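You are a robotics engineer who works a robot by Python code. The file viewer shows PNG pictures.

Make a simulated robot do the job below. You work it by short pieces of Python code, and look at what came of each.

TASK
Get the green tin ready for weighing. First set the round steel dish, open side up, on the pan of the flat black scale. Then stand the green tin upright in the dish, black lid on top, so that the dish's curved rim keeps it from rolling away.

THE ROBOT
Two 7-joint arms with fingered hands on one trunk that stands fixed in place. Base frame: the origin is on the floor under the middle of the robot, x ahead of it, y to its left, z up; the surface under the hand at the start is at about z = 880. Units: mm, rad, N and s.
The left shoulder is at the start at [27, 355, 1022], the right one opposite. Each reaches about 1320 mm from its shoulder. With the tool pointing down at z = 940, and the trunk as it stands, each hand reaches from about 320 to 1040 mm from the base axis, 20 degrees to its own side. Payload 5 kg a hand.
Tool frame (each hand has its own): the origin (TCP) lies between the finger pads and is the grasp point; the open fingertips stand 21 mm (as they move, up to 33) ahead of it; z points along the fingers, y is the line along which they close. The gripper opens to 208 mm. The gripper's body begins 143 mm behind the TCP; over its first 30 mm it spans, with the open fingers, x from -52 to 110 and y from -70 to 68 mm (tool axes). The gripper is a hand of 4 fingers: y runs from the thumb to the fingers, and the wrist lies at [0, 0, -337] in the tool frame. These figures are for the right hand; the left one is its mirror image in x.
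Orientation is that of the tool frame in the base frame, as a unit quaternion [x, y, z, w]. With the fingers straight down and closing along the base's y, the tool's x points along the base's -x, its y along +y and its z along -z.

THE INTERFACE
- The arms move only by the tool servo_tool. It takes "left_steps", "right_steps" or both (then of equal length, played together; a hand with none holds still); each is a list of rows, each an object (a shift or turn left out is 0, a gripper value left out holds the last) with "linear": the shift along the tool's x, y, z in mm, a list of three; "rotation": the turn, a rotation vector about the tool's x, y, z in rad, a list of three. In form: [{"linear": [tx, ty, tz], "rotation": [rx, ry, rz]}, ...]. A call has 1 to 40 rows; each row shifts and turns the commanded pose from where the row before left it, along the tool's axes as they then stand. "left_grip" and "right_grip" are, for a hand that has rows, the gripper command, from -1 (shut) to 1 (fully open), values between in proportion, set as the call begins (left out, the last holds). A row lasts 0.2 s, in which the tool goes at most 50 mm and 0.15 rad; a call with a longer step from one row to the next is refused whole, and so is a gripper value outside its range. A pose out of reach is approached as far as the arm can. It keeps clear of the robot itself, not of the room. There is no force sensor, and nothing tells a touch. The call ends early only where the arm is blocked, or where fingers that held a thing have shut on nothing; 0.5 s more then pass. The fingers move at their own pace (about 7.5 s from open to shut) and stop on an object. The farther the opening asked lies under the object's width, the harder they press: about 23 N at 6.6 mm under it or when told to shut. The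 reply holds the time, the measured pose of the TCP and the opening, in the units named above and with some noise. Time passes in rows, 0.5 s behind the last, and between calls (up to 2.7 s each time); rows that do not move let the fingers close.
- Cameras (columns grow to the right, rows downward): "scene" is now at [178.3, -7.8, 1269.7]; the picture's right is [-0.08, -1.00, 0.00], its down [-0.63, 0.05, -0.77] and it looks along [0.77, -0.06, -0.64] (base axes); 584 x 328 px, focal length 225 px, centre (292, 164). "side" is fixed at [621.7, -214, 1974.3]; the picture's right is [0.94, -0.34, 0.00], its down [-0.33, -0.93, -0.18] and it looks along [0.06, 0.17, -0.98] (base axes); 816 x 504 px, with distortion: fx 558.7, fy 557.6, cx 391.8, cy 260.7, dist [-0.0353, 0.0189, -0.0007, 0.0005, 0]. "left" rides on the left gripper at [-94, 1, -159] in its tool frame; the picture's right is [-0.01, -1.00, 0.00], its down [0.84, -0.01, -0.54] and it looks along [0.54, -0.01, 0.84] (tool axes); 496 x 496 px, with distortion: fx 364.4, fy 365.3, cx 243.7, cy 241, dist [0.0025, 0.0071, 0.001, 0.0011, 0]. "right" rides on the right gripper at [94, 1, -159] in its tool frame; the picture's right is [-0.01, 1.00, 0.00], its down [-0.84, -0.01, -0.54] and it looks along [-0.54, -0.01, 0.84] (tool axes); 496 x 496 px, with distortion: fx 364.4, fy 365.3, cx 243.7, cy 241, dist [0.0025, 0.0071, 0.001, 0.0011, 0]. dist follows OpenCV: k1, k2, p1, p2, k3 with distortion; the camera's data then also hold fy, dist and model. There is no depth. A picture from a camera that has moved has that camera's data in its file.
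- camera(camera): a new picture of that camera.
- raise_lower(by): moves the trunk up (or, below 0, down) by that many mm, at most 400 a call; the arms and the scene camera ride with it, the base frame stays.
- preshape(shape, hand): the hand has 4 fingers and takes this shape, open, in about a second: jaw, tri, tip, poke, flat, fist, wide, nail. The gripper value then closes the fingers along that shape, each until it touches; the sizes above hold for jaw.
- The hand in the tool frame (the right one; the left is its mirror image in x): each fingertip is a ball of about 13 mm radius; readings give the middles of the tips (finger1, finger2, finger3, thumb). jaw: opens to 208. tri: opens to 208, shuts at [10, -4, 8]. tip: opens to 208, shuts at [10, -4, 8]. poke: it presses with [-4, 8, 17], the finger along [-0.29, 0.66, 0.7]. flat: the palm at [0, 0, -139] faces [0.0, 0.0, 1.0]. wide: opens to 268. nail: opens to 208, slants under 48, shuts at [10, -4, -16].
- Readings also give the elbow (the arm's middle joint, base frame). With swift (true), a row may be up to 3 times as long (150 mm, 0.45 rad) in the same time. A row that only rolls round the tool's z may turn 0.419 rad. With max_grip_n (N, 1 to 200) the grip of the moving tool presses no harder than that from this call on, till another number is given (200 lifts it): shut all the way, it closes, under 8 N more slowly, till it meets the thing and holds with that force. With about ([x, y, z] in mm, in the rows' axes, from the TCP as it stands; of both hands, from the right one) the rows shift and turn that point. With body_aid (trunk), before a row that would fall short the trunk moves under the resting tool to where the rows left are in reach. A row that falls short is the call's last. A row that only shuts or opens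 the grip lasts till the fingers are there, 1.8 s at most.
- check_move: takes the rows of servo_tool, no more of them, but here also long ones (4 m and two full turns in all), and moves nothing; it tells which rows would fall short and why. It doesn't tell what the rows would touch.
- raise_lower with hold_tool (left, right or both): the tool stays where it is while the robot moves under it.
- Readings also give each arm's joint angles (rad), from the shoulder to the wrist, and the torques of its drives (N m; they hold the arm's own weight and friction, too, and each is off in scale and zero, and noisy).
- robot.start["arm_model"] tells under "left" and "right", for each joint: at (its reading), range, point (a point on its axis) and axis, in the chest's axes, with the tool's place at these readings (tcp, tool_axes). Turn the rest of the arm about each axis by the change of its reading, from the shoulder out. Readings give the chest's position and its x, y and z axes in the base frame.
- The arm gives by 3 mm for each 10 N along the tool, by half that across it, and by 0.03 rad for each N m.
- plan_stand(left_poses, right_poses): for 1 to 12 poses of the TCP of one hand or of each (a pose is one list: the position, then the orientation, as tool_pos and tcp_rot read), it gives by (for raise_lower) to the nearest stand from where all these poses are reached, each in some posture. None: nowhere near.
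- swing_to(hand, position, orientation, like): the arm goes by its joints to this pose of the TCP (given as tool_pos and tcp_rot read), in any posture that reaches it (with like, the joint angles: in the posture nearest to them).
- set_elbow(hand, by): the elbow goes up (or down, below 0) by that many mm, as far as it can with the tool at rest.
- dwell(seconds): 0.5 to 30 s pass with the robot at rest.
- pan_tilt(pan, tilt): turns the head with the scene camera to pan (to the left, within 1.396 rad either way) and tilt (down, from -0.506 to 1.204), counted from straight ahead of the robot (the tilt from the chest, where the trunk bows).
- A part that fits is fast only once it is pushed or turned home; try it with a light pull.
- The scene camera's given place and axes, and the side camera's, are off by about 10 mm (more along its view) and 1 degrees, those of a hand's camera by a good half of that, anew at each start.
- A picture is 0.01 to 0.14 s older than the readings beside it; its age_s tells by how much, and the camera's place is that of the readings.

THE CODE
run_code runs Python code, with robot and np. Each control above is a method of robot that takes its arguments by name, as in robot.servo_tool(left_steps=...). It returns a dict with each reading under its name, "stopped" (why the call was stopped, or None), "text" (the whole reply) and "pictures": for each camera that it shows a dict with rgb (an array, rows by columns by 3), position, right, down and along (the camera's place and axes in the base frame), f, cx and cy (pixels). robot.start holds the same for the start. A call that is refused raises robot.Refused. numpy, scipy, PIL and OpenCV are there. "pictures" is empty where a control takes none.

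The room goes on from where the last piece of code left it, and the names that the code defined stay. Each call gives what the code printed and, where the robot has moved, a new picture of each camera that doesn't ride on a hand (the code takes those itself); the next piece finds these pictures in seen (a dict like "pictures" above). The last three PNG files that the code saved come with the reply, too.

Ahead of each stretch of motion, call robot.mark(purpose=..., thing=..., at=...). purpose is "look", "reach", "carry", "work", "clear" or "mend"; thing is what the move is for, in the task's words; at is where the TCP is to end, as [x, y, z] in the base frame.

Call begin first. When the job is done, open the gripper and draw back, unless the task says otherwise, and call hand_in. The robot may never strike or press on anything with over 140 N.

Request:
begin()

```text
The code runs in /workdir/runs/start0.
time_s: 0.0
left_tool_pos: [701.8, 262.2, 1117.6]
left_tcp_rot: [0.0, 1.0, -0.001, 0.0]
left_grip_width: 207.9
left_shape: jaw
left_fingertips: [[-28.7, 117.7, 8.0], [29.6, 116.8, 7.5], [28.7, -116.8, 8.5], [-28.6, -116.8, 7.5]]
left_joint angles: [2.093, 0.532, -1.449, 1.363, -1.197, 2.007, -0.628]
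left_joint torques: [55.01, -4.03, 22.66, -4.94, 0.35, 0.08, 0.16]
left_elbow: [426.7, 579.6, 1246.3]
right_tool_pos: [531.9, -542.5, 1098.6]
right_tcp_rot: [0.001, 1.0, -0.001, 0.001]
right_grip_width: 207.7
right_shape: jaw
right_fingertips: [[29.1, 116.8, 9.4], [-28.3, 116.4, 9.4], [-28.4, -116.2, 9.1], [28.6, -116.6, 8.7]]
right_joint angles: [-0.009, 2.466, 0.244, 1.77, -0.661, 1.531, 1.887]
right_joint torques: [25.43, 26.04, 16.32, -18.36, 0.07, 0.13, -0.39]
right_elbow: [73.7, -666.5, 1423.8]
trunk travel left (down, up): [-401.0, 220.0]
chest position: [6.4, -0.2, 1023.2]
chest axes: [[0.9997, 0.0, -0.0259], [0.0, 1.0, 0.0], [0.0259, 0.0, 0.9997]]
head pan, tilt: [-0.08, 0.689]
at 0 s; pictures: scene, side
```

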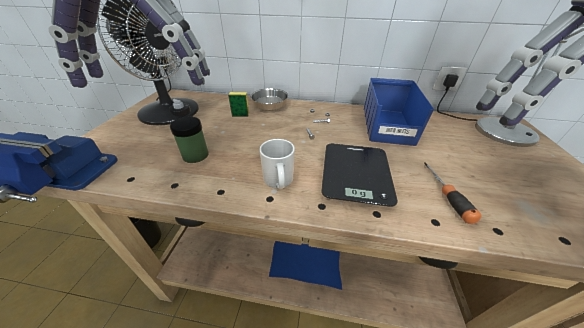

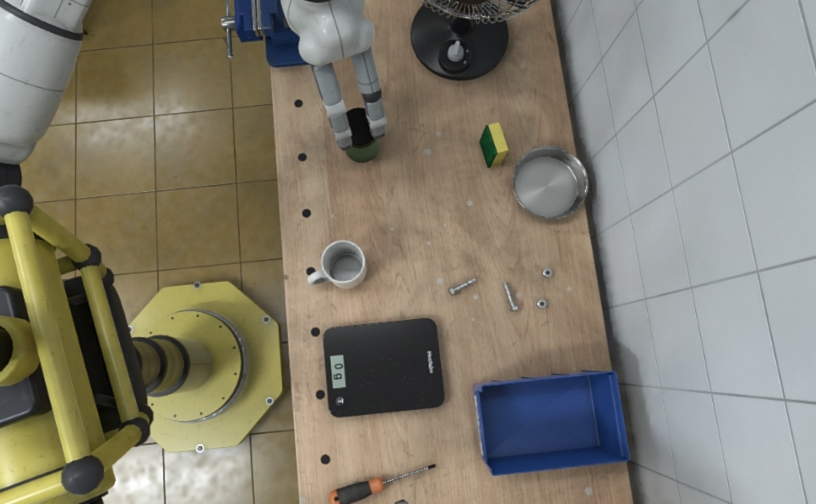

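```python
from PIL import Image
import cv2, json
print(robot.start.keys())
P={}
for c in ['scene','side','left','right']:
    r=robot.camera(camera=c)
    P[c]=r['pictures'][c]
    print(c,{k:v for k,v in P[c].items() if k!='rgb'})
print(r['text'])
def save(img,name,s=1,box=None):
    im=Image.fromarray(np.asarray(img).astype(np.uint8))
    if box: im=im.crop(box)
    im=im.resize((int(im.width*s),int(im.height*s)),Image.BICUBIC)
    im.save(name)
save(P['scene']['rgb'],'a.png',3)
save(P['side']['rgb'],'b.png',2)
save(P['left']['rgb'],'c.png',2)
print(robot.start['arm_model'])
```

```text
dict_keys(['stopped', 'text', 'time_s', 'left_tool_pos', 'left_tcp_rot', 'left_grip_width', 'left_shape', 'left_fingertips', 'left_joint angles', 'left_joint torques', 'left_elbow', 'right_tool_pos', 'right_tcp_rot', 'right_grip_width', 'right_shape', 'right_fingertips', 'right_joint angles', 'right_joint torques', 'right_elbow', 'trunk travel left (down, up)', 'chest position', 'chest axes', 'head pan, tilt', 'pictures', 'arm_model'])
scene {'position': array([ 178.3,   -7.8, 1269.7]), 'right': array([-0.0805, -0.9968,  0.    ]), 'down': array([-0.6343,  0.0512, -0.7714]), 'along': array([ 0.7689, -0.0621, -0.6364]), 'f': 224.9, 'cx': 292.0, 'cy': 164.0, 'age_s': 0.075}
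side {'position': array([ 621.7, -214. , 1974.3]), 'right': array([ 0.9414, -0.3372,  0.    ]), 'down': array([-0.3318, -0.9262, -0.1793]), 'along': array([ 0.0605,  0.1688, -0.9838]), 'f': 558.7, 'cx': 391.8, 'cy': 260.7, 'fy': 557.6, 'dist': array([-0.0353,  0.0189, -0.0007,  0.0005,  0.    ]), 'model': 'radial', 'age_s': 0.103}
left {'position': array([ 797.6,  264.3, 1276.6]), 'right': array([ 1.590e-02, -9.999e-01,  8.000e-04]), 'down': array([-0.8421, -0.013 ,  0.5391]), 'along': array([-0.539 , -0.0093, -0.8422]), 'f': 364.4, 'cx': 243.7, 'cy': 241.0, 'fy': 365.3, 'dist': array([0.0025, 0.0071, 0.001 , 0.0011, 0.    ]), 'model': 'radial', 'age_s': 0.102}
right {'position': array([ 435.8, -540.5, 1258.3]), 'right': array([ 1.540e-02,  9.999e-01, -2.000e-04]), 'down': array([ 0.842 , -0.0128,  0.5393]), 'along': array([ 0.5393, -0.0085, -0.8421]), 'f': 364.4, 'cx': 243.7, 'cy': 241.0, 'fy': 365.3, 'dist': array([0.0025, 0.0071, 0.001 , 0.0011, 0.    ]), 'model': 'radial', 'age_s': 0.071}
taken
{'left': {'at': [2.09213, 0.53233, -1.44932, 1.36363, -1.19782, 2.00678, -0.62867], 'range': [[-1.15192, 2.96706], [-0.40143, 2.56563], [-2.56563, 2.56563], [0.03491, 2.51327], [-2.86234, 2.86234], [-2.00713, 2.00713], [-3.00197, 3.00197]], 'point': [[20.0, 268.6, 0.0], [20.0, 355.3, 0.0], [134.3, 432.9, 65.6], [414.8, 582.1, 231.9], [517.7, 496.8, 310.5], [684.7, 262.5, 450.1], [686.1, 262.4, 395.2]], 'axis': [[0.0, -1.0, 0.0], [-0.498, 0.0, 0.8672], [-0.7472, -0.5075, -0.4291], [0.5476, -0.1044, -0.8302], [-0.5221, 0.7327, -0.4365], [0.8084, 0.5883, 0.0204], [-0.0258, 0.0009, 0.9997]], 'slides': [False, False, False, False, False, False, False], 'tcp': [693.4, 262.2, 113.1], 'tool_axes': [[-0.9997, -0.0003, -0.0258], [-0.0003, 1.0, -0.0009], [0.0258, -0.0009, -0.9997]]}, 'right':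 {'at': [-0.00838, 2.46685, 0.24452, 1.77011, -0.662, 1.53083, 1.88635], 'range': [[-1.15192, 2.96706], [-0.40143, 2.56563], [-2.56563, 2.56563], [0.03491, 2.51327], [-2.86234, 2.86234], [-2.00713, 2.00713], [-3.00197, 3.00197]], 'point': [[20.0, -268.6, 0.0], [20.0, -355.3, 0.0], [21.0, -450.8, 119.4], [59.5, -666.6, 403.2], [210.0, -641.5, 430.6], [514.2, -542.6, 426.0], [515.7, -542.6, 371.0]], 'axis': [[0.0, -1.0, 0.0], [-1.0, 0.0, 0.0084], [0.0066, -0.6247, 0.7809], [-0.2371, 0.7576, 0.6081], [0.9509, 0.3091, -0.0143], [-0.3092, 0.951, -0.0083], [0.0269, 0.0, -0.9996]], 'slides': [False, False, False, False, False, False, False], 'tcp': [523.3, -542.6, 89.0], 'tool_axes': [[-0.9996, 0.001, -0.0269], [0.001, 1.0, 0.0], [0.0269, 0.0, -0.9996]]}}
at 0 s; pictures: a.png, b.png, c.png
```

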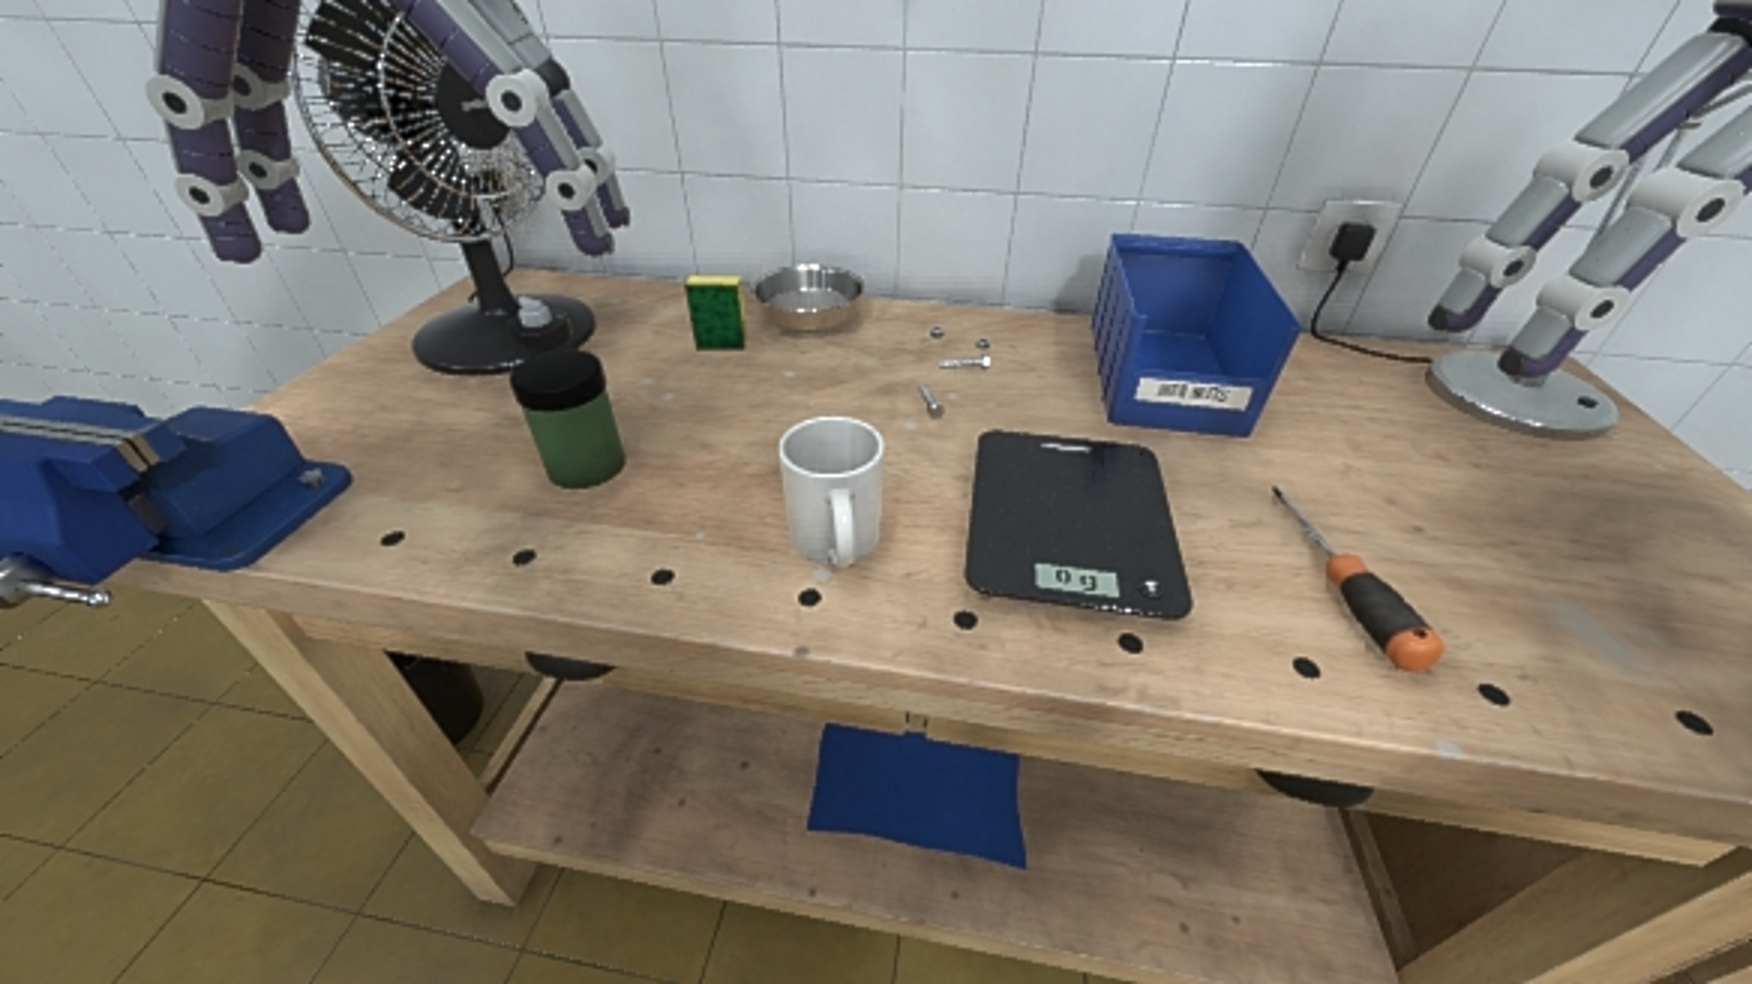

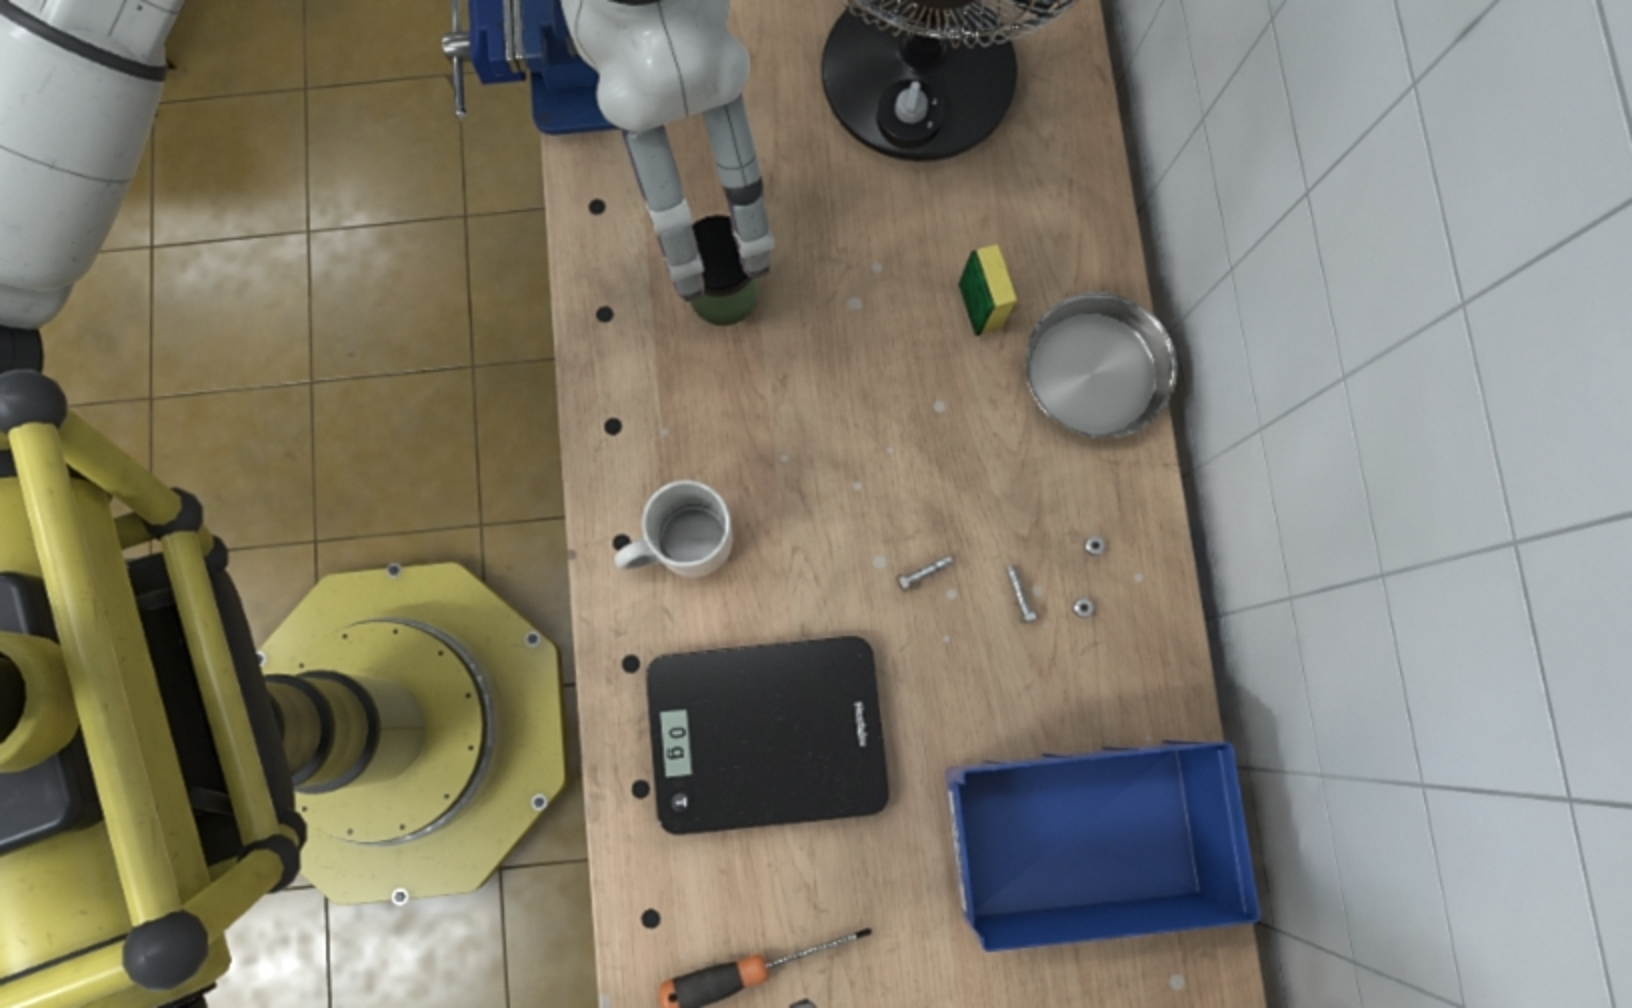

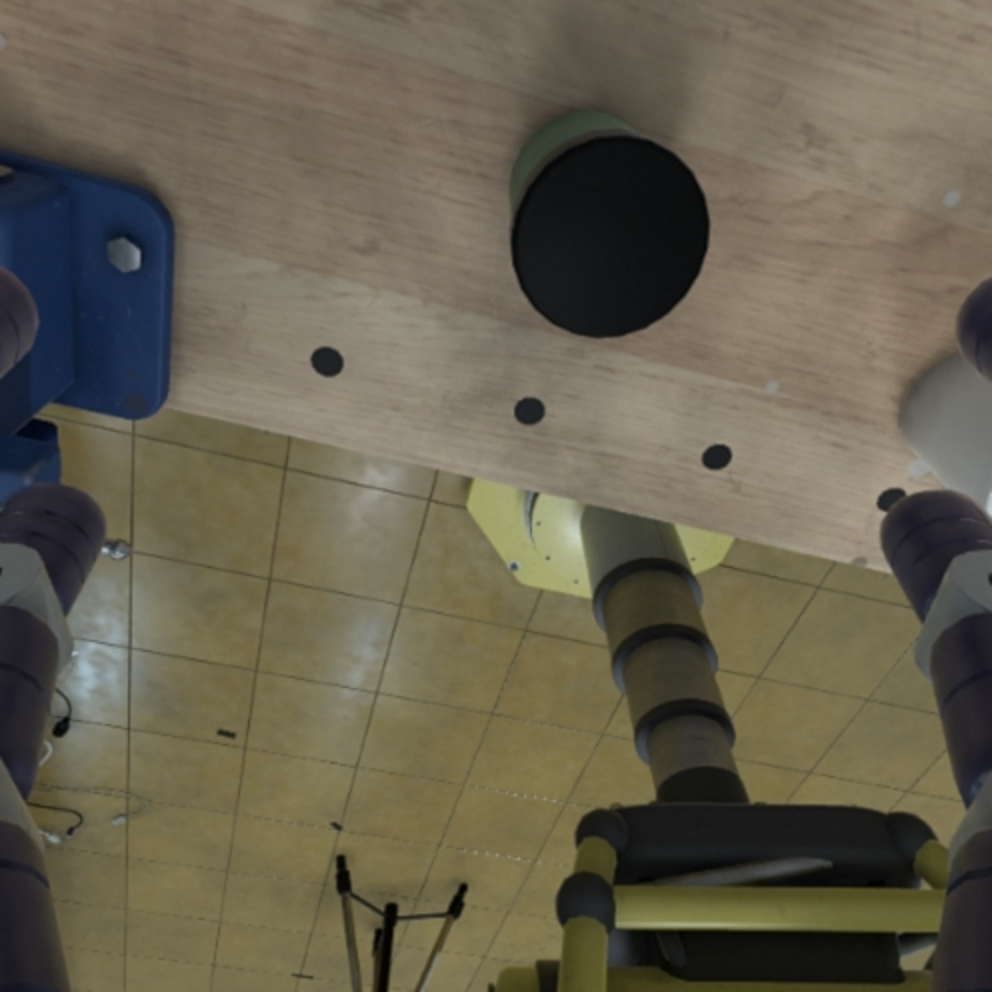

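```python
def avg(c,n=6):
    ims=[]
    for i in range(n):
        p=robot.camera(camera=c)['pictures'][c]; ims.append(p['rgb'].astype(float))
    p=dict(p); p['rgb']=np.mean(ims,0); return p
for c in P: P[c]=avg(c)
save(P['right']['rgb'],'a.png',2)
save(P['side']['rgb'],'b.png',8,(470,110,610,240))
save(P['scene']['rgb'],'c.png',12,(220,75,300,125))
```

```text
at 0 s; pictures: a.png, b.png, c.png
```

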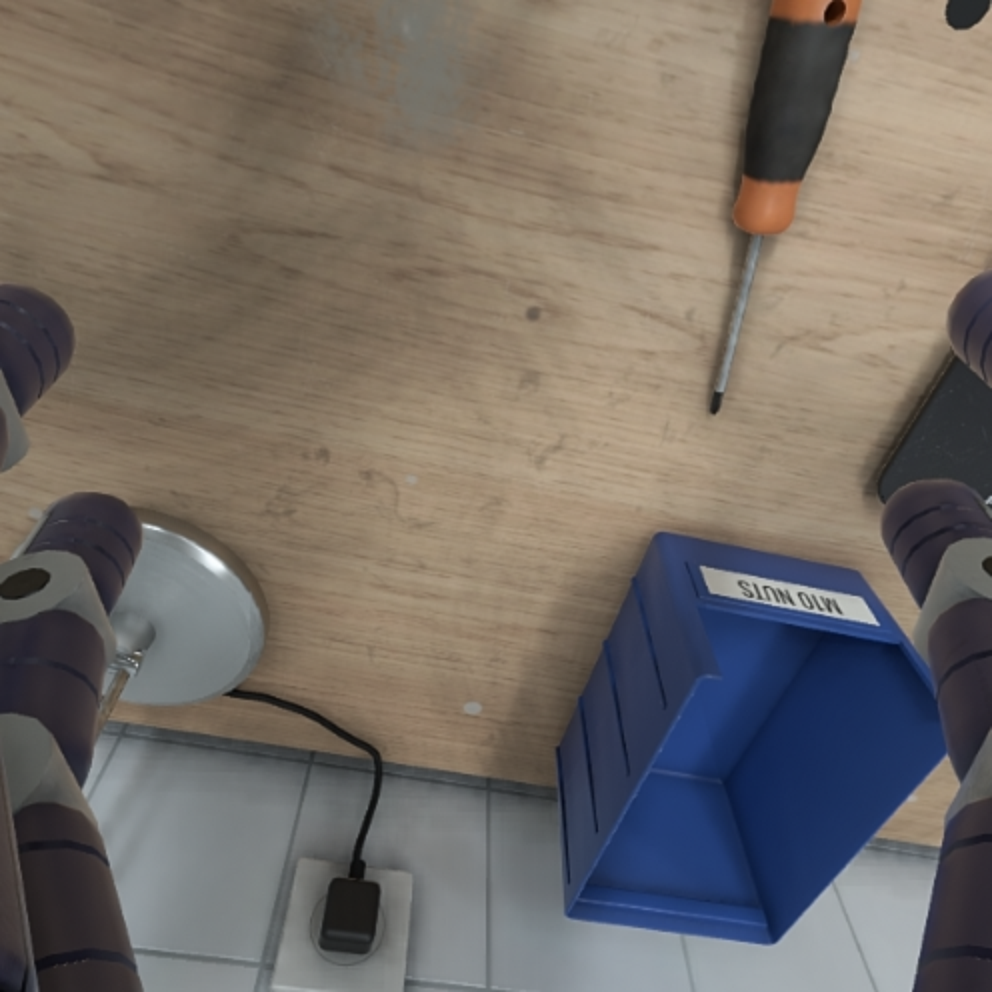

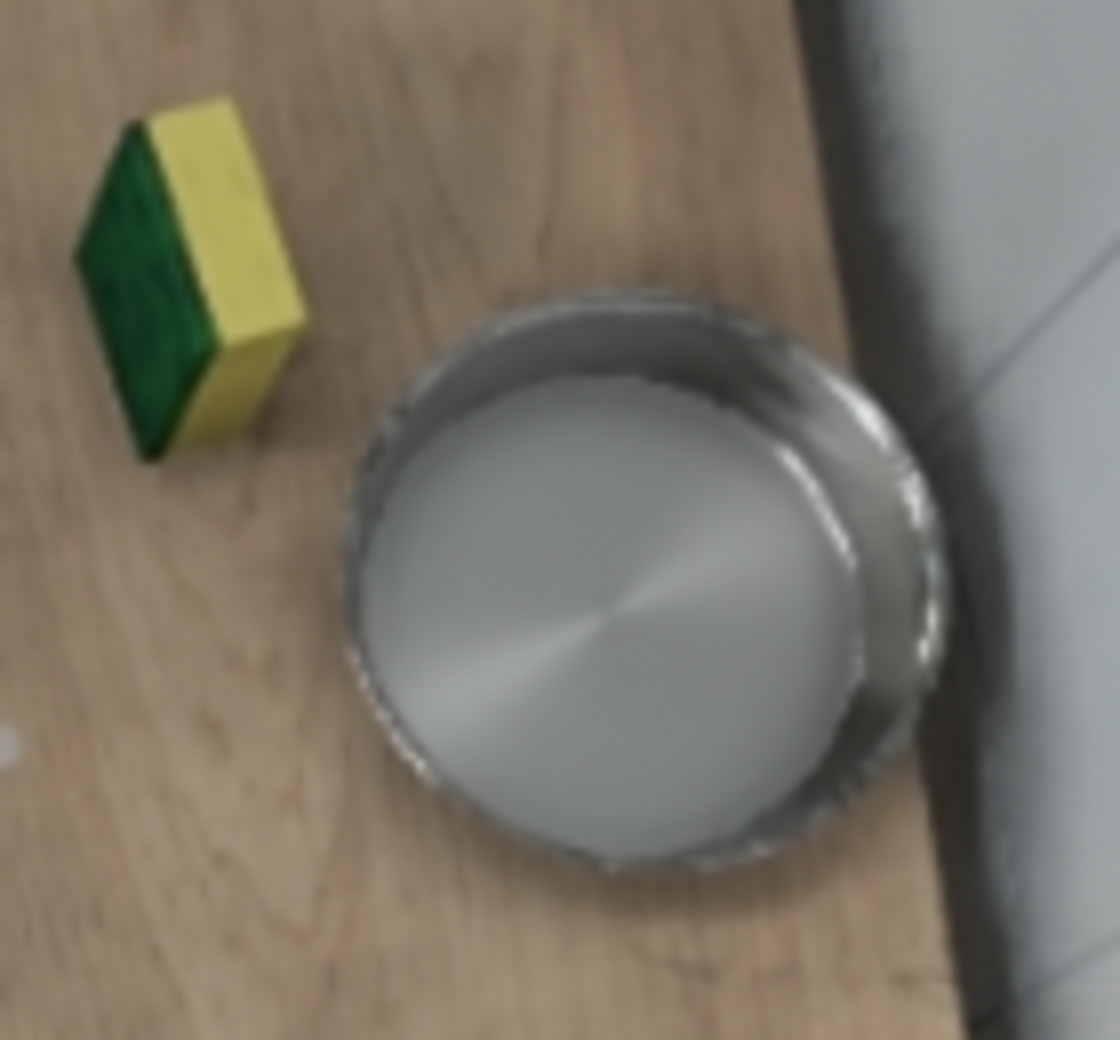

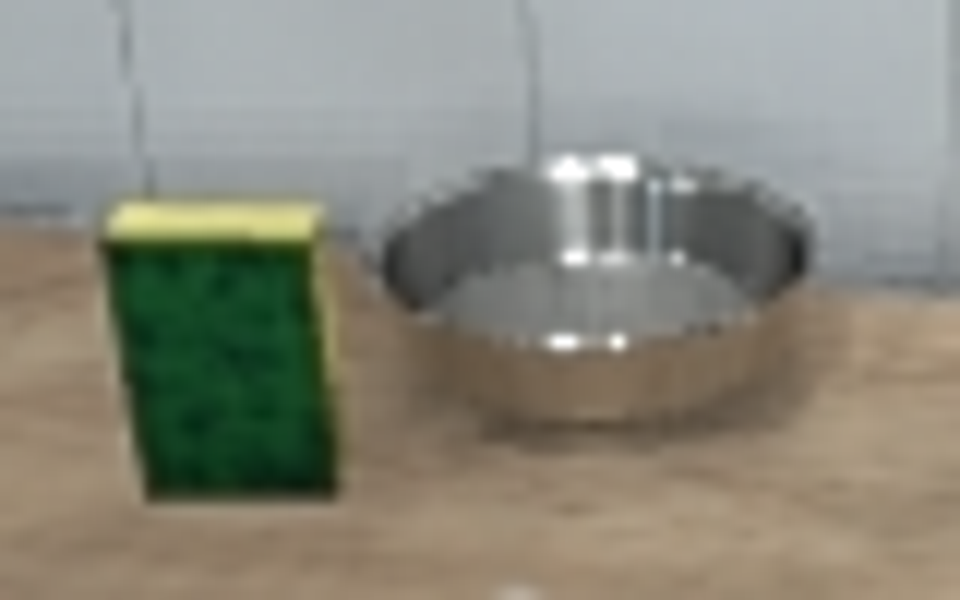

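```python
from scipy.spatial.transform import Rotation as Rot
from scipy.optimize import least_squares
def camRt(p,d=None):
    R=np.array([p['right'],p['down'],p['along']],float).T
    U,_,V=np.linalg.svd(R);R=U@V
    t=np.array(p['position'],float)
    if d is not None:
        t=t+R@d[:3]; R=R@Rot.from_rotvec(d[3:6]).as_matrix()
    return R,t
def Kof(p): return np.array([[p['f'],0,p['cx']],[0,p.get('fy',p['f']),p['cy']],[0,0,1.]]),np.array(p.get('dist',np.zeros(5)),float)
def proj(p,X,d=None):
    R,t=camRt(p,d);X=np.atleast_2d(np.array(X,float));Y=(X-t)@R
    K,D=Kof(p)
    return cv2.projectPoints(Y,np.zeros(3),np.zeros(3),K,D)[0][:,0]
def ray(p,uv,d=None):
    R,t=camRt(p,d);K,D=Kof(p)
    n=cv2.undistortPoints(np.array(uv,float).reshape(-1,1,2),K,D)[:,0]
    v=np.c_[n,np.ones(len(n))]@R.T
    return t,v/np.linalg.norm(v,axis=1)[:,None]
def onz(p,uv,z,d=None):
    t,v=ray(p,uv,d);return t+v*((z-t[2])/v[:,2])[:,None]
def blob(p,uv,r=7,dark=True):
    g=p['rgb'].mean(2);u,v=int(uv[0]),int(uv[1])
    u0,v0=max(u-r,0),max(v-r,0)
    w=g[v0:v+r+1,u0:u+r+1]
    bg=np.median(np.r_[w[0],w[-1],w[:,0],w[:,-1]])
    a=(bg-w) if dark else (w-bg)
    a=np.clip(a-0.3*a.max(),0,0.5*a.max())
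    yy,xx=np.mgrid[:w.shape[0],:w.shape[1]]
    return np.array([(a*xx).sum()/a.sum()+u0+.5,(a*yy).sum()/a.sum()+v0+.5])
obs={}
sc=[(392,538),(524,557),(662,577),(809,597),(965,620),(1130,643),(1306,667),(1493,694),(1694,723)]
for i,q in enumerate(sc): obs[('scene','h%d'%i)]=blob(P['scene'],np.array(q)/3,7)
sd=[(597,206),(604,314),(613,426),None,(630,663),(640,789),(650,918)]
for i,q in enumerate(sd):
    if q: obs[('side','h%d'%i)]=blob(P['side'],np.array(q)/2,6)
for i,q in enumerate([(327,361),(529,411),(716,457)]): obs[('left','h%d'%i)]=blob(P['left'],np.array(q)/2,12)
for k,v in obs.items(): print(k,v.round(1),onz(P[k[0]],v,880).round(1))
print(onz(P['right'],[(483,3),(357.5,206),(236,354)],880))
print(onz(P['side'],[(435.5,466),(588.5,491)],880))
save(P['side']['rgb'],'a.png',4,(300,240,660,504))
save(P['scene']['rgb'],'b.png',7,(290,65,490,230))
save(P['scene']['rgb'],'c.png',8,(150,95,310,200))
```

```text
('scene', 'h0') [130.9 179.7] [[620.1 362.3 880. ]]
('scene', 'h1') [174.6 185.9] [[588.8 245.9 880. ]]
('scene', 'h2') [220.9 192.4] [[557.5 130.1 880. ]]
('scene', 'h3') [269.9 199.3] [[526.7  14.8 880. ]]
('scene', 'h4') [322.1 206.5] [[ 496.4 -100.4  880. ]]
('scene', 'h5') [376.9 214.4] [[ 465.4 -213.4  880. ]]
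('scene', 'h6') [435.5 222.7] [[ 435.  -326.2  880. ]]
('scene', 'h7') [498.  231.5] [[ 404.9 -438.6  880. ]]
('scene', 'h8') [564.8 241. ] [[ 374.8 -550.4  880. ]]
('side', 'h0') [298.6 103.5] [[617.8 357.5 880. ]]
('side', 'h1') [302.4 157.2] [[588.5 240.8 880. ]]
('side', 'h2') [306.5 213.3] [[559.4 124.  880. ]]
('side', 'h4') [315.6 332.1] [[ 501.3 -109.5  880. ]]
('side', 'h5') [320.5 394.6] [[ 472.5 -225.9  880. ]]
('side', 'h6') [325.5 459.5] [[ 443.3 -342.3  880. ]]
('left', 'h0') [163.7 180.9] [[625.6 354.9 880. ]]
('left', 'h1') [264.8 205.6] [[595.2 235.1 880. ]]
('left', 'h2') [358.5 228.6] [[564.7 115.2 880. ]]
[[ 437.05974818 -333.88843159  880.        ]
 [ 631.90785763 -411.57723338  880.        ]
 [ 883.34359255 -559.35513962  880.        ]]
[[ 633.801579   -422.9654696   880.        ]
 [ 886.83181404 -562.60098259  880.        ]]
at 0 s; pictures: a.png, b.png, c.png
```

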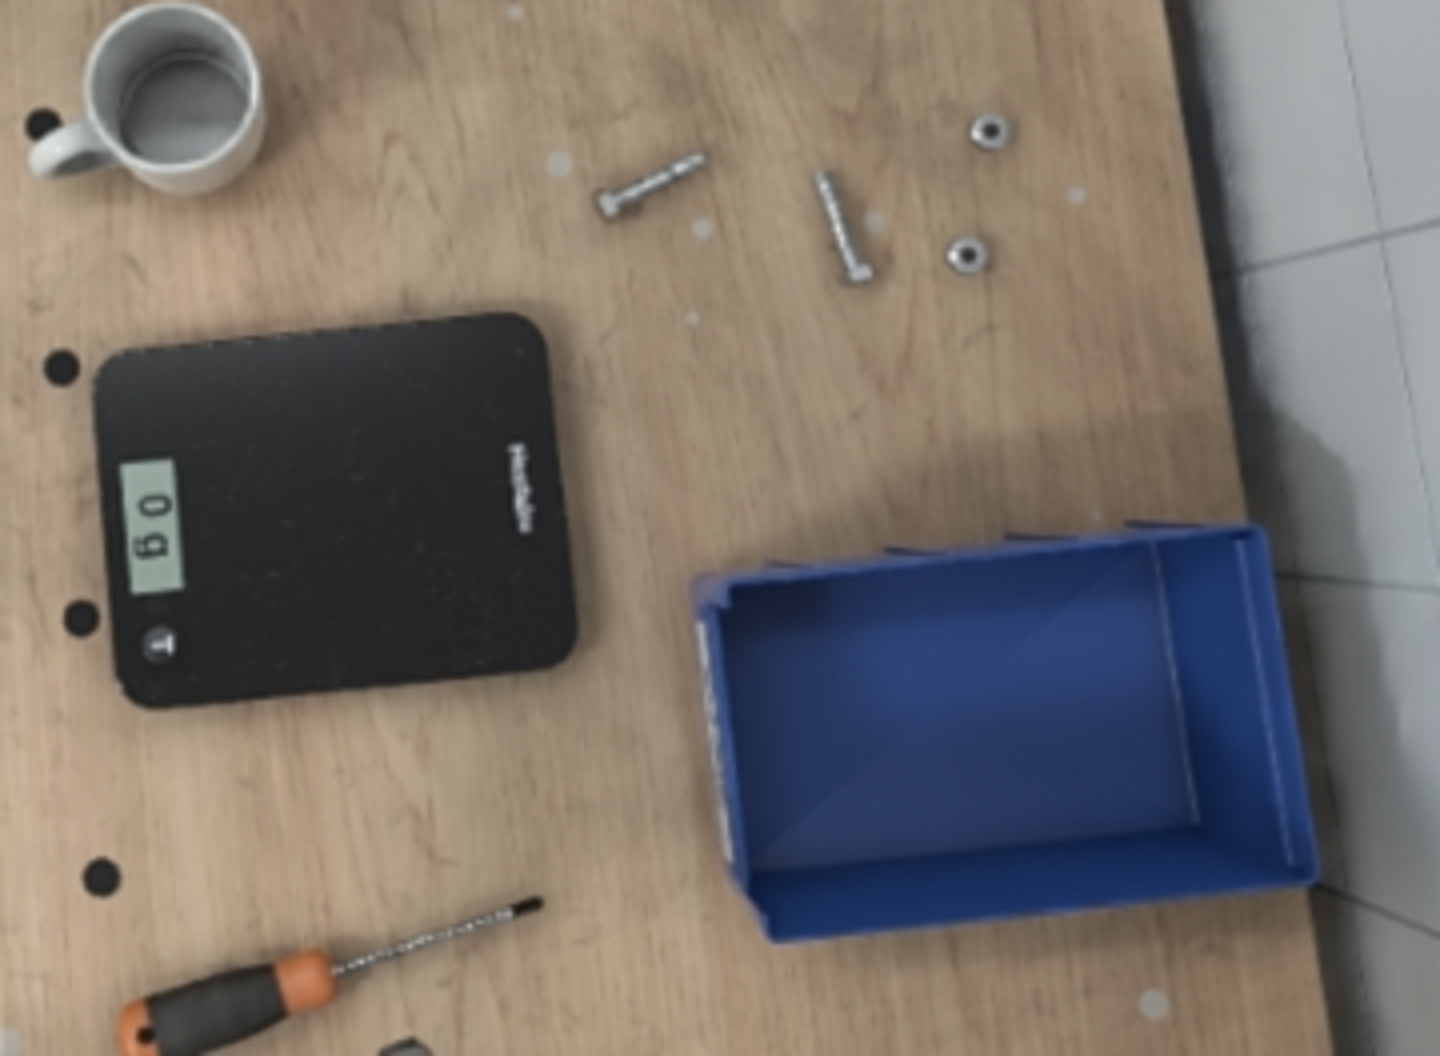

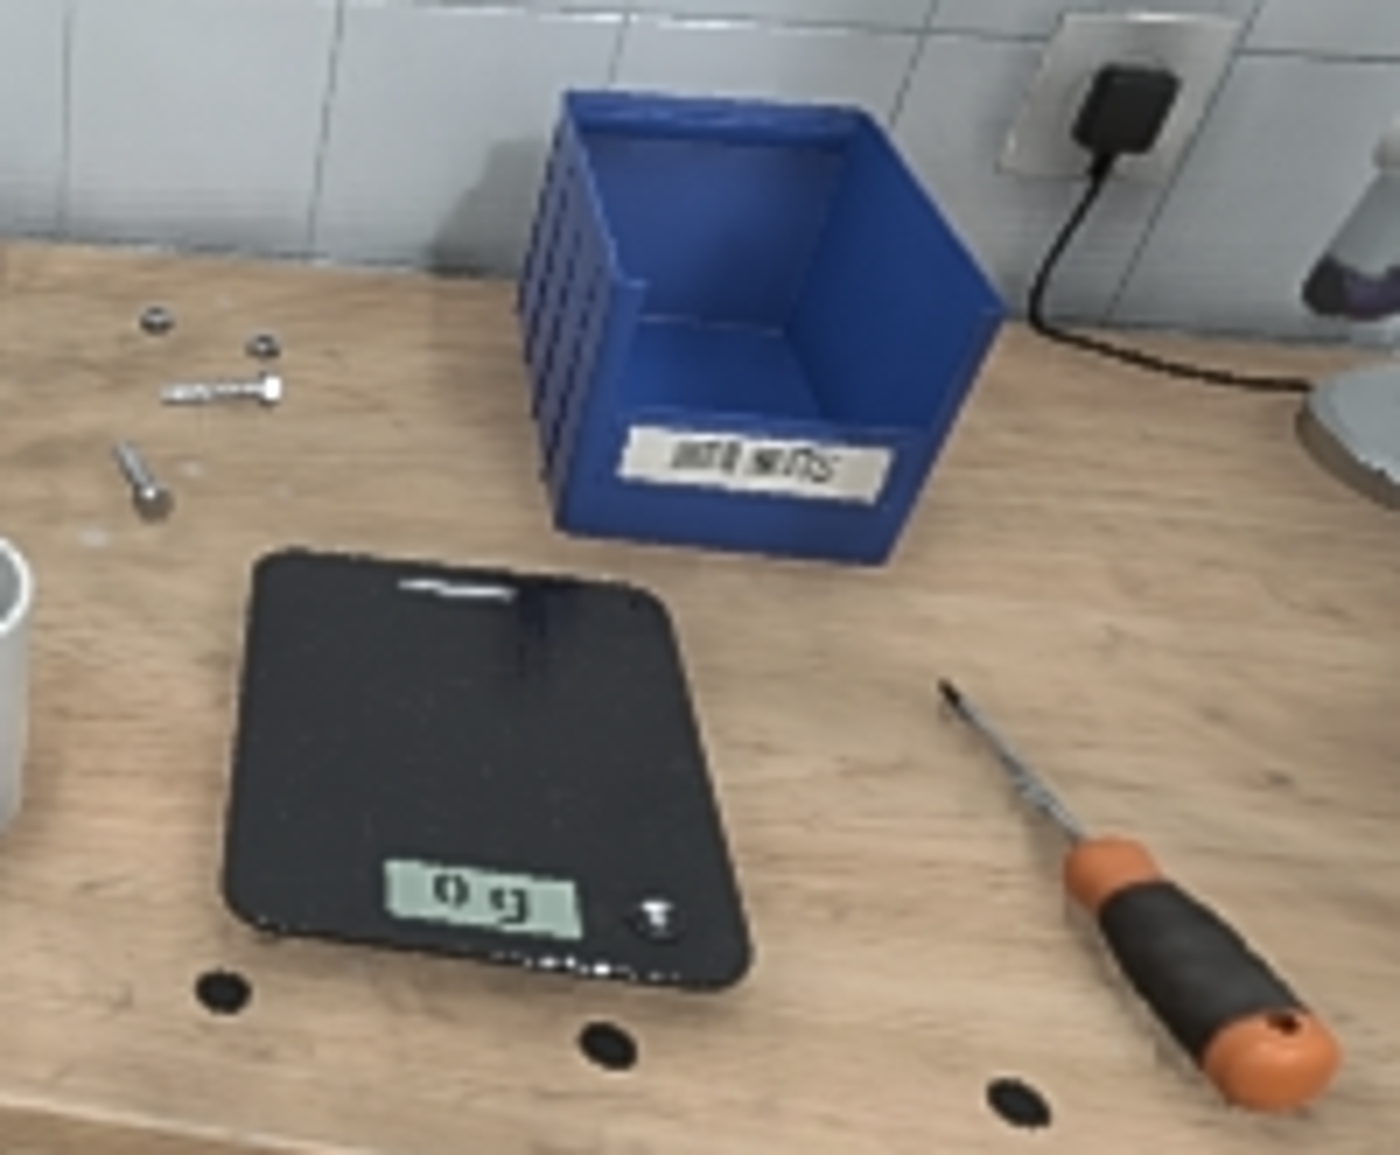

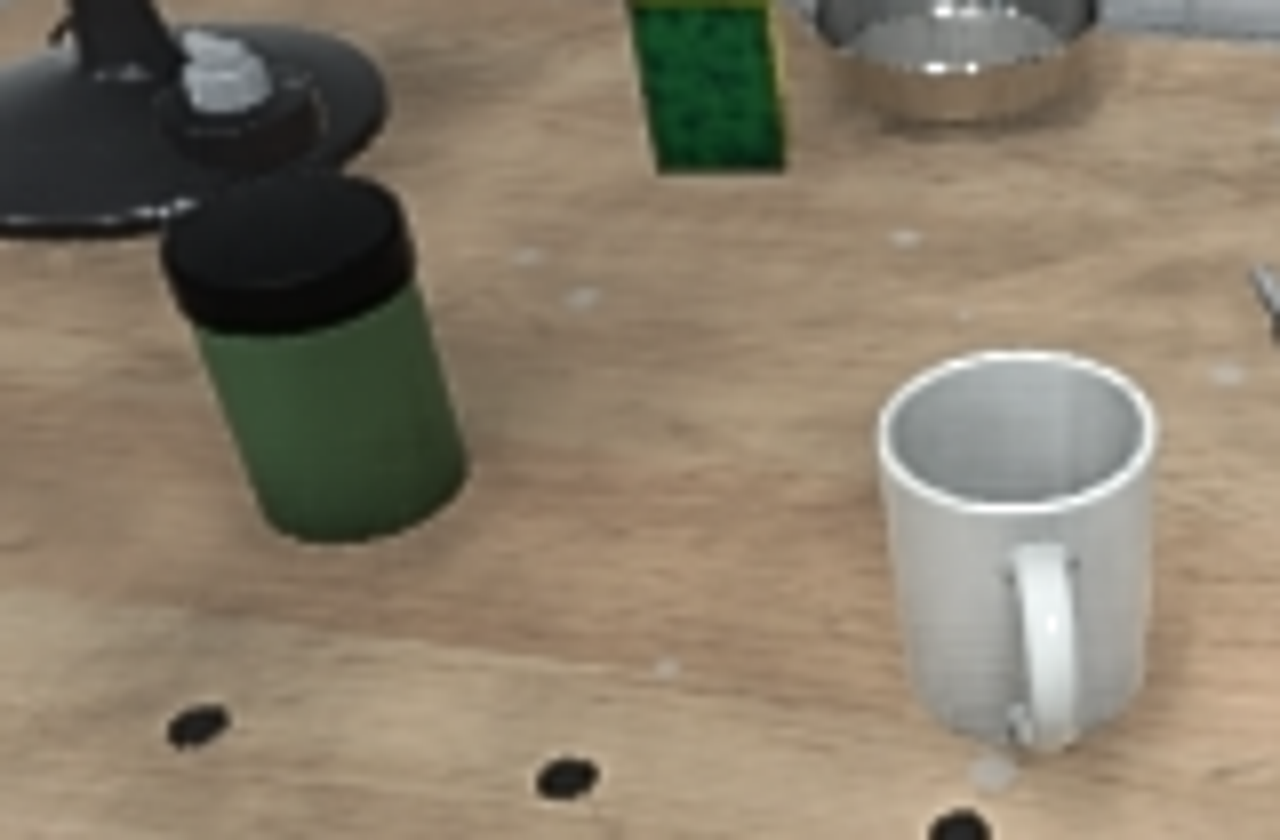

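```python
def A(u,v): return np.array([300+u/4,240+v/4])
def B(u,v): return np.array([290+u/7,65+v/7])
def C(u,v): return np.array([150+u/8,95+v/8])
def S8(u,v): return np.array([470+u/8,110+v/8])
def C12(u,v): return np.array([220+u/12,75+v/12])
H=lambda u,v: np.array([u/2,v/2])
def add(n,**k):
    for c,q in k.items(): obs[(c,n)]=np.array(q,float)
add('t_s1',side=A(558,163),scene=C(1227,374))
add('t_s2',side=A(702,228),scene=B(190,468))
add('t_s3',side=blob(P['side'],H(939,407),5,False),scene=C(906,238))
add('t_s4',side=blob(P['side'],H(855,303),6,False),scene=C(582,297))
add('t_s5',side=blob(P['side'],H(877,267),5,False),scene=C(526,257))
add('t_s6',side=H(664,432),scene=C(665,667),left=H(771,387))
add('t_s7',side=H(785,458),left=H(952,198))
add('t_s8',side=A(1153,1004),right=H(472,708))
add('nut1',side=A(990,131),scene=B(156,316))
add('nut2',side=A(968,255),scene=B(263,342))
add('sdtip',side=A(543,902),scene=B(942,682),right=H(715,413))
add('sdhole',side=A(146,1035),scene=B(1285,1023),right=H(835,11))
add('d1',side=A(120,463),scene=B(388,915))
add('d2',side=A(173,459),scene=B(387,860))
add('d3',side=A(184,589),scene=B(575,882))
add('d4',side=A(131,594),scene=B(583,939))
add('logo',side=A(520,488),scene=B(457,588))
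add('bin1',side=A(1266,524),scene=B(566,92),right=H(775,944))
add('bin2',side=A(1320,882),scene=B(862,108),right=H(566,916))
add('sp1',side=S8(75,257),scene=C12(147,500))
add('sp2',side=S8(145,465),scene=C12(338,498))
add('sp3',side=S8(232,95),scene=C12(120,203))
add('sp4',side=S8(308,320),scene=C12(326,205))
camkey={c:c for c in P}
def bundle(verbose=True):
    names=sorted({k[1] for k in obs}); cams=['scene','side','left','right']
    X0=[]
    for n in names:
        k=[k for k in obs if k[1]==n][0]; X0.append(onz(P[k[0]],obs[k],885)[0])
    x0=np.r_[np.zeros(24),880,np.ravel(X0)]
    def res(x):
        D={c:x[6*i:6*i+6] for i,c in enumerate(cams)};zt=x[24];X=dict(zip(names,x[25:].reshape(-1,3)))
        r=[]
        for pc in P:
            ks=[k for k in obs if k[0]==pc]
            if ks: r+=list(((proj(P[pc],[X[k[1]] for k in ks],D[camkey[pc]])-np.array([obs[k] for k in ks]))/0.4).ravel())
        for c in cams:
            s=1 if c in('scene','side') else .55
            r+=list(D[c][:3]/(np.array([6,6,9])*s))+list(D[c][3:]/(0.011*s))
        for n in names:
            if n[0]=='h' or n.startswith('t_'): r.append((X[n][2]-zt)/0.3)
        r.append((zt-880)/5)
        return np.array(r)
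    s=least_squares(res,x0,loss='soft_l1',f_scale=2,x_scale='jac')
    x=s.x
    D={c:x[6*i:6*i+6] for i,c in enumerate(cams)};X=dict(zip(names,x[25:].reshape(-1,3)))
    if verbose:
        print('zt',x[24],'cost',s.cost)
        for c in D: print(c,D[c].round(4))
        for n in names: print(n,X[n].round(1),[(k[0],(proj(P[k[0]],X[n],D[camkey[k[0]]])[0]-obs[k]).round(1).tolist()) for k in obs if k[1]==n])
    return D,X,x[24]
np.set_printoptions(suppress=True,linewidth=160)
D,X,zt=bundle()
```

```text
zt 883.0377002500121 cost 13.443905869288397
scene [ 1.9224 -5.0899 -2.5616  0.0041  0.0068 -0.0092]
side [-0.7874 -4.2213  1.7199 -0.0031  0.0015  0.0081]
left [-2.3052  1.979  11.7375 -0.0023 -0.0048  0.0037]
right [-2.9453  1.9514  5.3567 -0.0028 -0.0012  0.0047]
bin1 [ 975.8 -359.4 1006.5] [('side', [-0.2, -0.0]), ('scene', [-0.5, -0.4]), ('right', [-0.2, 0.1])]
bin2 [ 937.9 -502.  1006.5] [('side', [0.0, -0.3]), ('scene', [0.5, 0.4]), ('right', [-0.0, 0.1])]
d1 [ 515.3 -161.4  900.6] [('side', [-0.0, 0.2]), ('scene', [-0.2, -0.0])]
d2 [ 539.6 -168.   900.5] [('side', [-0.0, 0.0]), ('scene', [-0.0, -0.0])]
d3 [ 524.5 -226.8  901.5] [('side', [-0.0, 0.0]), ('scene', [-0.0, -0.0])]
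d4 [ 500.3 -220.5  901.2] [('side', [-0.0, 0.1]), ('scene', [-0.1, -0.0])]
h0 [622.1 356.1 883. ] [('scene', [-0.1, -0.1]), ('side', [-0.0, -0.1]), ('left', [0.1, -0.0])]
h1 [591.9 240.  883. ] [('scene', [0.0, -0.0]), ('side', [-0.0, 0.0]), ('left', [-0.0, 0.0])]
h2 [561.8 124.  883.1] [('scene', [0.2, -0.0]), ('side', [-0.1, 0.1]), ('left', [-0.2, -0.1])]
h3 [532.1   8.6 883. ] [('scene', [0.0, 0.0])]
h4 [ 502.3 -107.8  883.1] [('scene', [-0.1, 0.1]), ('side', [0.1, 0.0])]
h5 [ 472.5 -223.3  883. ] [('scene', [0.1, -0.1]), ('side', [-0.0, -0.1])]
h6 [ 442.4 -339.   883. ] [('scene', [0.1, -0.1]), ('side', [-0.0, -0.1])]
h7 [ 412.4 -454.5  883. ] [('scene', [0.0, -0.0])]
h8 [ 382.4 -570.4  883. ] [('scene', [0.0, -0.0])]
logo [ 689.2 -237.2  902.3] [('side', [0.0, -0.0]), ('scene', [0.1, 0.0])]
nut1 [ 968.5 -155.8  889.9] [('side', [-0.0, -0.0]), ('scene', [0.1, 0.0])]
nut2 [ 934.6 -208.5  889.8] [('side', [-0.0, -0.1]), ('scene', [0.1, 0.0])]
sdhole [ 443.4 -407.1  914. ] [('side', [-0.1, 0.2]), ('scene', [-0.2, -0.1]), ('right', [-0.0, -0.0])]
sdtip [ 632.5 -418.9  889.1] [('side', [-0.0, -0.2]), ('scene', [0.2, -0.1]), ('right', [-0.1, -0.0])]
sp1 [945.4 145.1 883.4] [('side', [0.0, 0.0]), ('scene', [-0.0, -0.0])]
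sp2 [940.9  86.3 884.6] [('side', [-0.0, -0.0]), ('scene', [0.1, 0.0])]
sp3 [971.7 143.4 966.3] [('side', [0.0, 0.0]), ('scene', [-0.1, -0.0])]
sp4 [967.   83.9 966.5] [('side', [0.1, 0.2]), ('scene', [-0.3, -0.1])]
t_s1 [764.2 -96.6 883. ] [('side', [0.0, 0.1]), ('scene', [-0.1, 0.1])]
t_s2 [ 819.1 -150.7  883.1] [('side', [0.0, -0.2]), ('scene', [0.3, 0.2])]
t_s3 [878.7  30.2 883. ] [('side', [0.0, -0.0]), ('scene', [0.0, 0.1])]
t_s4 [837.5 162.3 883. ] [('side', [-0.0, -0.1]), ('scene', [0.1, 0.1])]
t_s5 [873.1 192.3 883. ] [('side', [0.0, 0.1]), ('scene', [-0.2, -0.1])]
t_s6 [608.9 101.2 883. ] [('side', [0.2, -0.1]), ('scene', [0.1, 0.1]), ('left', [-0.0, 0.1])]
t_s7 [713.3  34.  883. ] [('side', [-0.1, -0.1]), ('left', [0.0, -0.0])]
t_s8 [ 882.4 -563.1  883. ] [('side', [0.2, 0.4]), ('right', [0.4, -0.1])]
at 0 s; pictures: none, as the robot has not moved
```

```python
from PIL import ImageDraw
th=np.linspace(0,2*np.pi,181)
def circ(c,r,z): return np.c_[c[0]+r*np.cos(th),c[1]+r*np.sin(th),np.full(len(th),z)]
def dpoly(q,poly):
    a=poly[:-1];b=poly[1:];t=np.clip(((q-a)*(b-a)).sum(1)/((b-a)**2).sum(1),0,1)
    return np.linalg.norm(a+t[:,None]*(b-a)-q,axis=1).min()
def fitc(data,x0,fixz=None):
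    def res(x):
        r=[]
        for pc,pts in data.items():
            pl=proj(P[pc],circ(x[:2],x[2],x[3] if fixz is None else fixz),D[camkey[pc]])
            r+=[dpoly(np.array(q),pl) for q in pts]
        return r
    s=least_squares(res,x0);return s.x.round(1),np.round(s.fun,1)
rim={'side':[S8(*q) for q in [(338,580),(640,285),(948,580),(640,873),(430,785),(420,380),(850,375),(860,795)]],
     'scene':[C12(*q) for q in [(380,265),(815,245),(590,160),(590,348),(450,185),(750,190)]]}
print('rim',fitc(rim,[1020,0,75,920]))
bot={'side':[S8(*q) for q in [(600,373),(862,600),(790,455),(440,430),(810,765),(362,610)]],'scene':[C12(*q) for q in [(600,258),(480,275),(720,275)]]}
print('floor',fitc(bot,[1020,0,65,885]), onz(P['side'],S8(610,612),884,D['side']))
lid={'left':[H(*q) for q in [(512,240),(709,225),(620,136),(605,337),(550,163),(680,162),(680,302),(540,312)]],'scene':[C(*q) for q in [(162,250),(310,170),(400,205),(210,195)]]}
print('lid',fitc(lid,[680,200,35,990]))
tb={'scene':[C(*q) for q in [(275,525),(340,545),(420,525),(467,475)]],'side':[H(724,324),H(700,314),H(750,310)],'left':[H(*q) for q in [(585,111),(545,123),(520,155),(620,122)]]}
print('tinbase',fitc(tb,[680,200,35,883],zt))
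print('back edge',onz(P['side'],[S8(790,0),S8(968,1035),A(1335,1050)],zt,D['side']))
def overlay(pc,curves,name,s=2,box=None,d=None):
    p=P[pc];im=Image.fromarray(p['rgb'].astype(np.uint8))
    o=np.zeros(2)
    if box: im=im.crop(box);o=np.array(box[:2])
    im=im.resize((int(im.width*s),int(im.height*s)),Image.BICUBIC);dr=ImageDraw.Draw(im)
    for cv in curves:
        col='red';dd=D[camkey[pc]]
        if isinstance(cv,tuple): cv,col,dd=cv
        uv=(proj(p,cv,dd)-o)*s; dr.line([tuple(q) for q in uv],fill=col,width=1)
    im.save(name)
def ball(p,c,r=13):
    v=c-p['position'];L=np.linalg.norm(v);v=v/L;a=np.cross(v,[0,1,0.]);a/=np.linalg.norm(a);b=np.cross(v,a)
    return c+r*(np.outer(np.cos(th),a)+np.outer(np.sin(th),b))
st=robot.start
for h,n in(('left','a.png'),('right','b.png')):
    R=Rot.from_quat(st[h+'_tcp_rot']).as_matrix();T=np.array(st[h+'_fingertips'])@R.T+st[h+'_tool_pos']
    overlay(h,[ball(P[h],c) for c in T]+[(ball(P[h],c),'yellow',None) for c in T],n)
```

```text
rim (array([1033.7,    6.3,   74.8,  924.1]), array([0.3, 0.7, 0.1, 0. , 0.6, 0.6, 0.3, 0.3, 1.5, 0.6, 0.2, 0.2, 0.1, 0.5]))
floor (array([1034.4,    7.6,   63. ,  894.4]), array([0.1, 0.3, 0.1, 0. , 0.2, 0.1, 0.1, 0. , 0. ])) [[1037.67101611    9.29381906  884.        ]]
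lid (array([716.2, 219.8,  37. , 986.5]), array([0. , 0.2, 0.4, 0.1, 0.3, 0.7, 0.5, 0.4, 0.3, 0. , 0.5, 0.2]))
tinbase (array([ 1922.9,   273.2, -1186.3,   883. ]), array([ 9.4, 12.3, 10.4,  4.6, 17.5, 26.4,  2.8, 14.7,  9.4,  6.4,  8.4]))
back edge [[1148.28125701  147.25872053  883.03770025]
 [1079.40391419 -123.2759919   883.03770025]
 [ 953.81552028 -611.01478125  883.03770025]]
at 0 s; pictures: a.png, b.png
```

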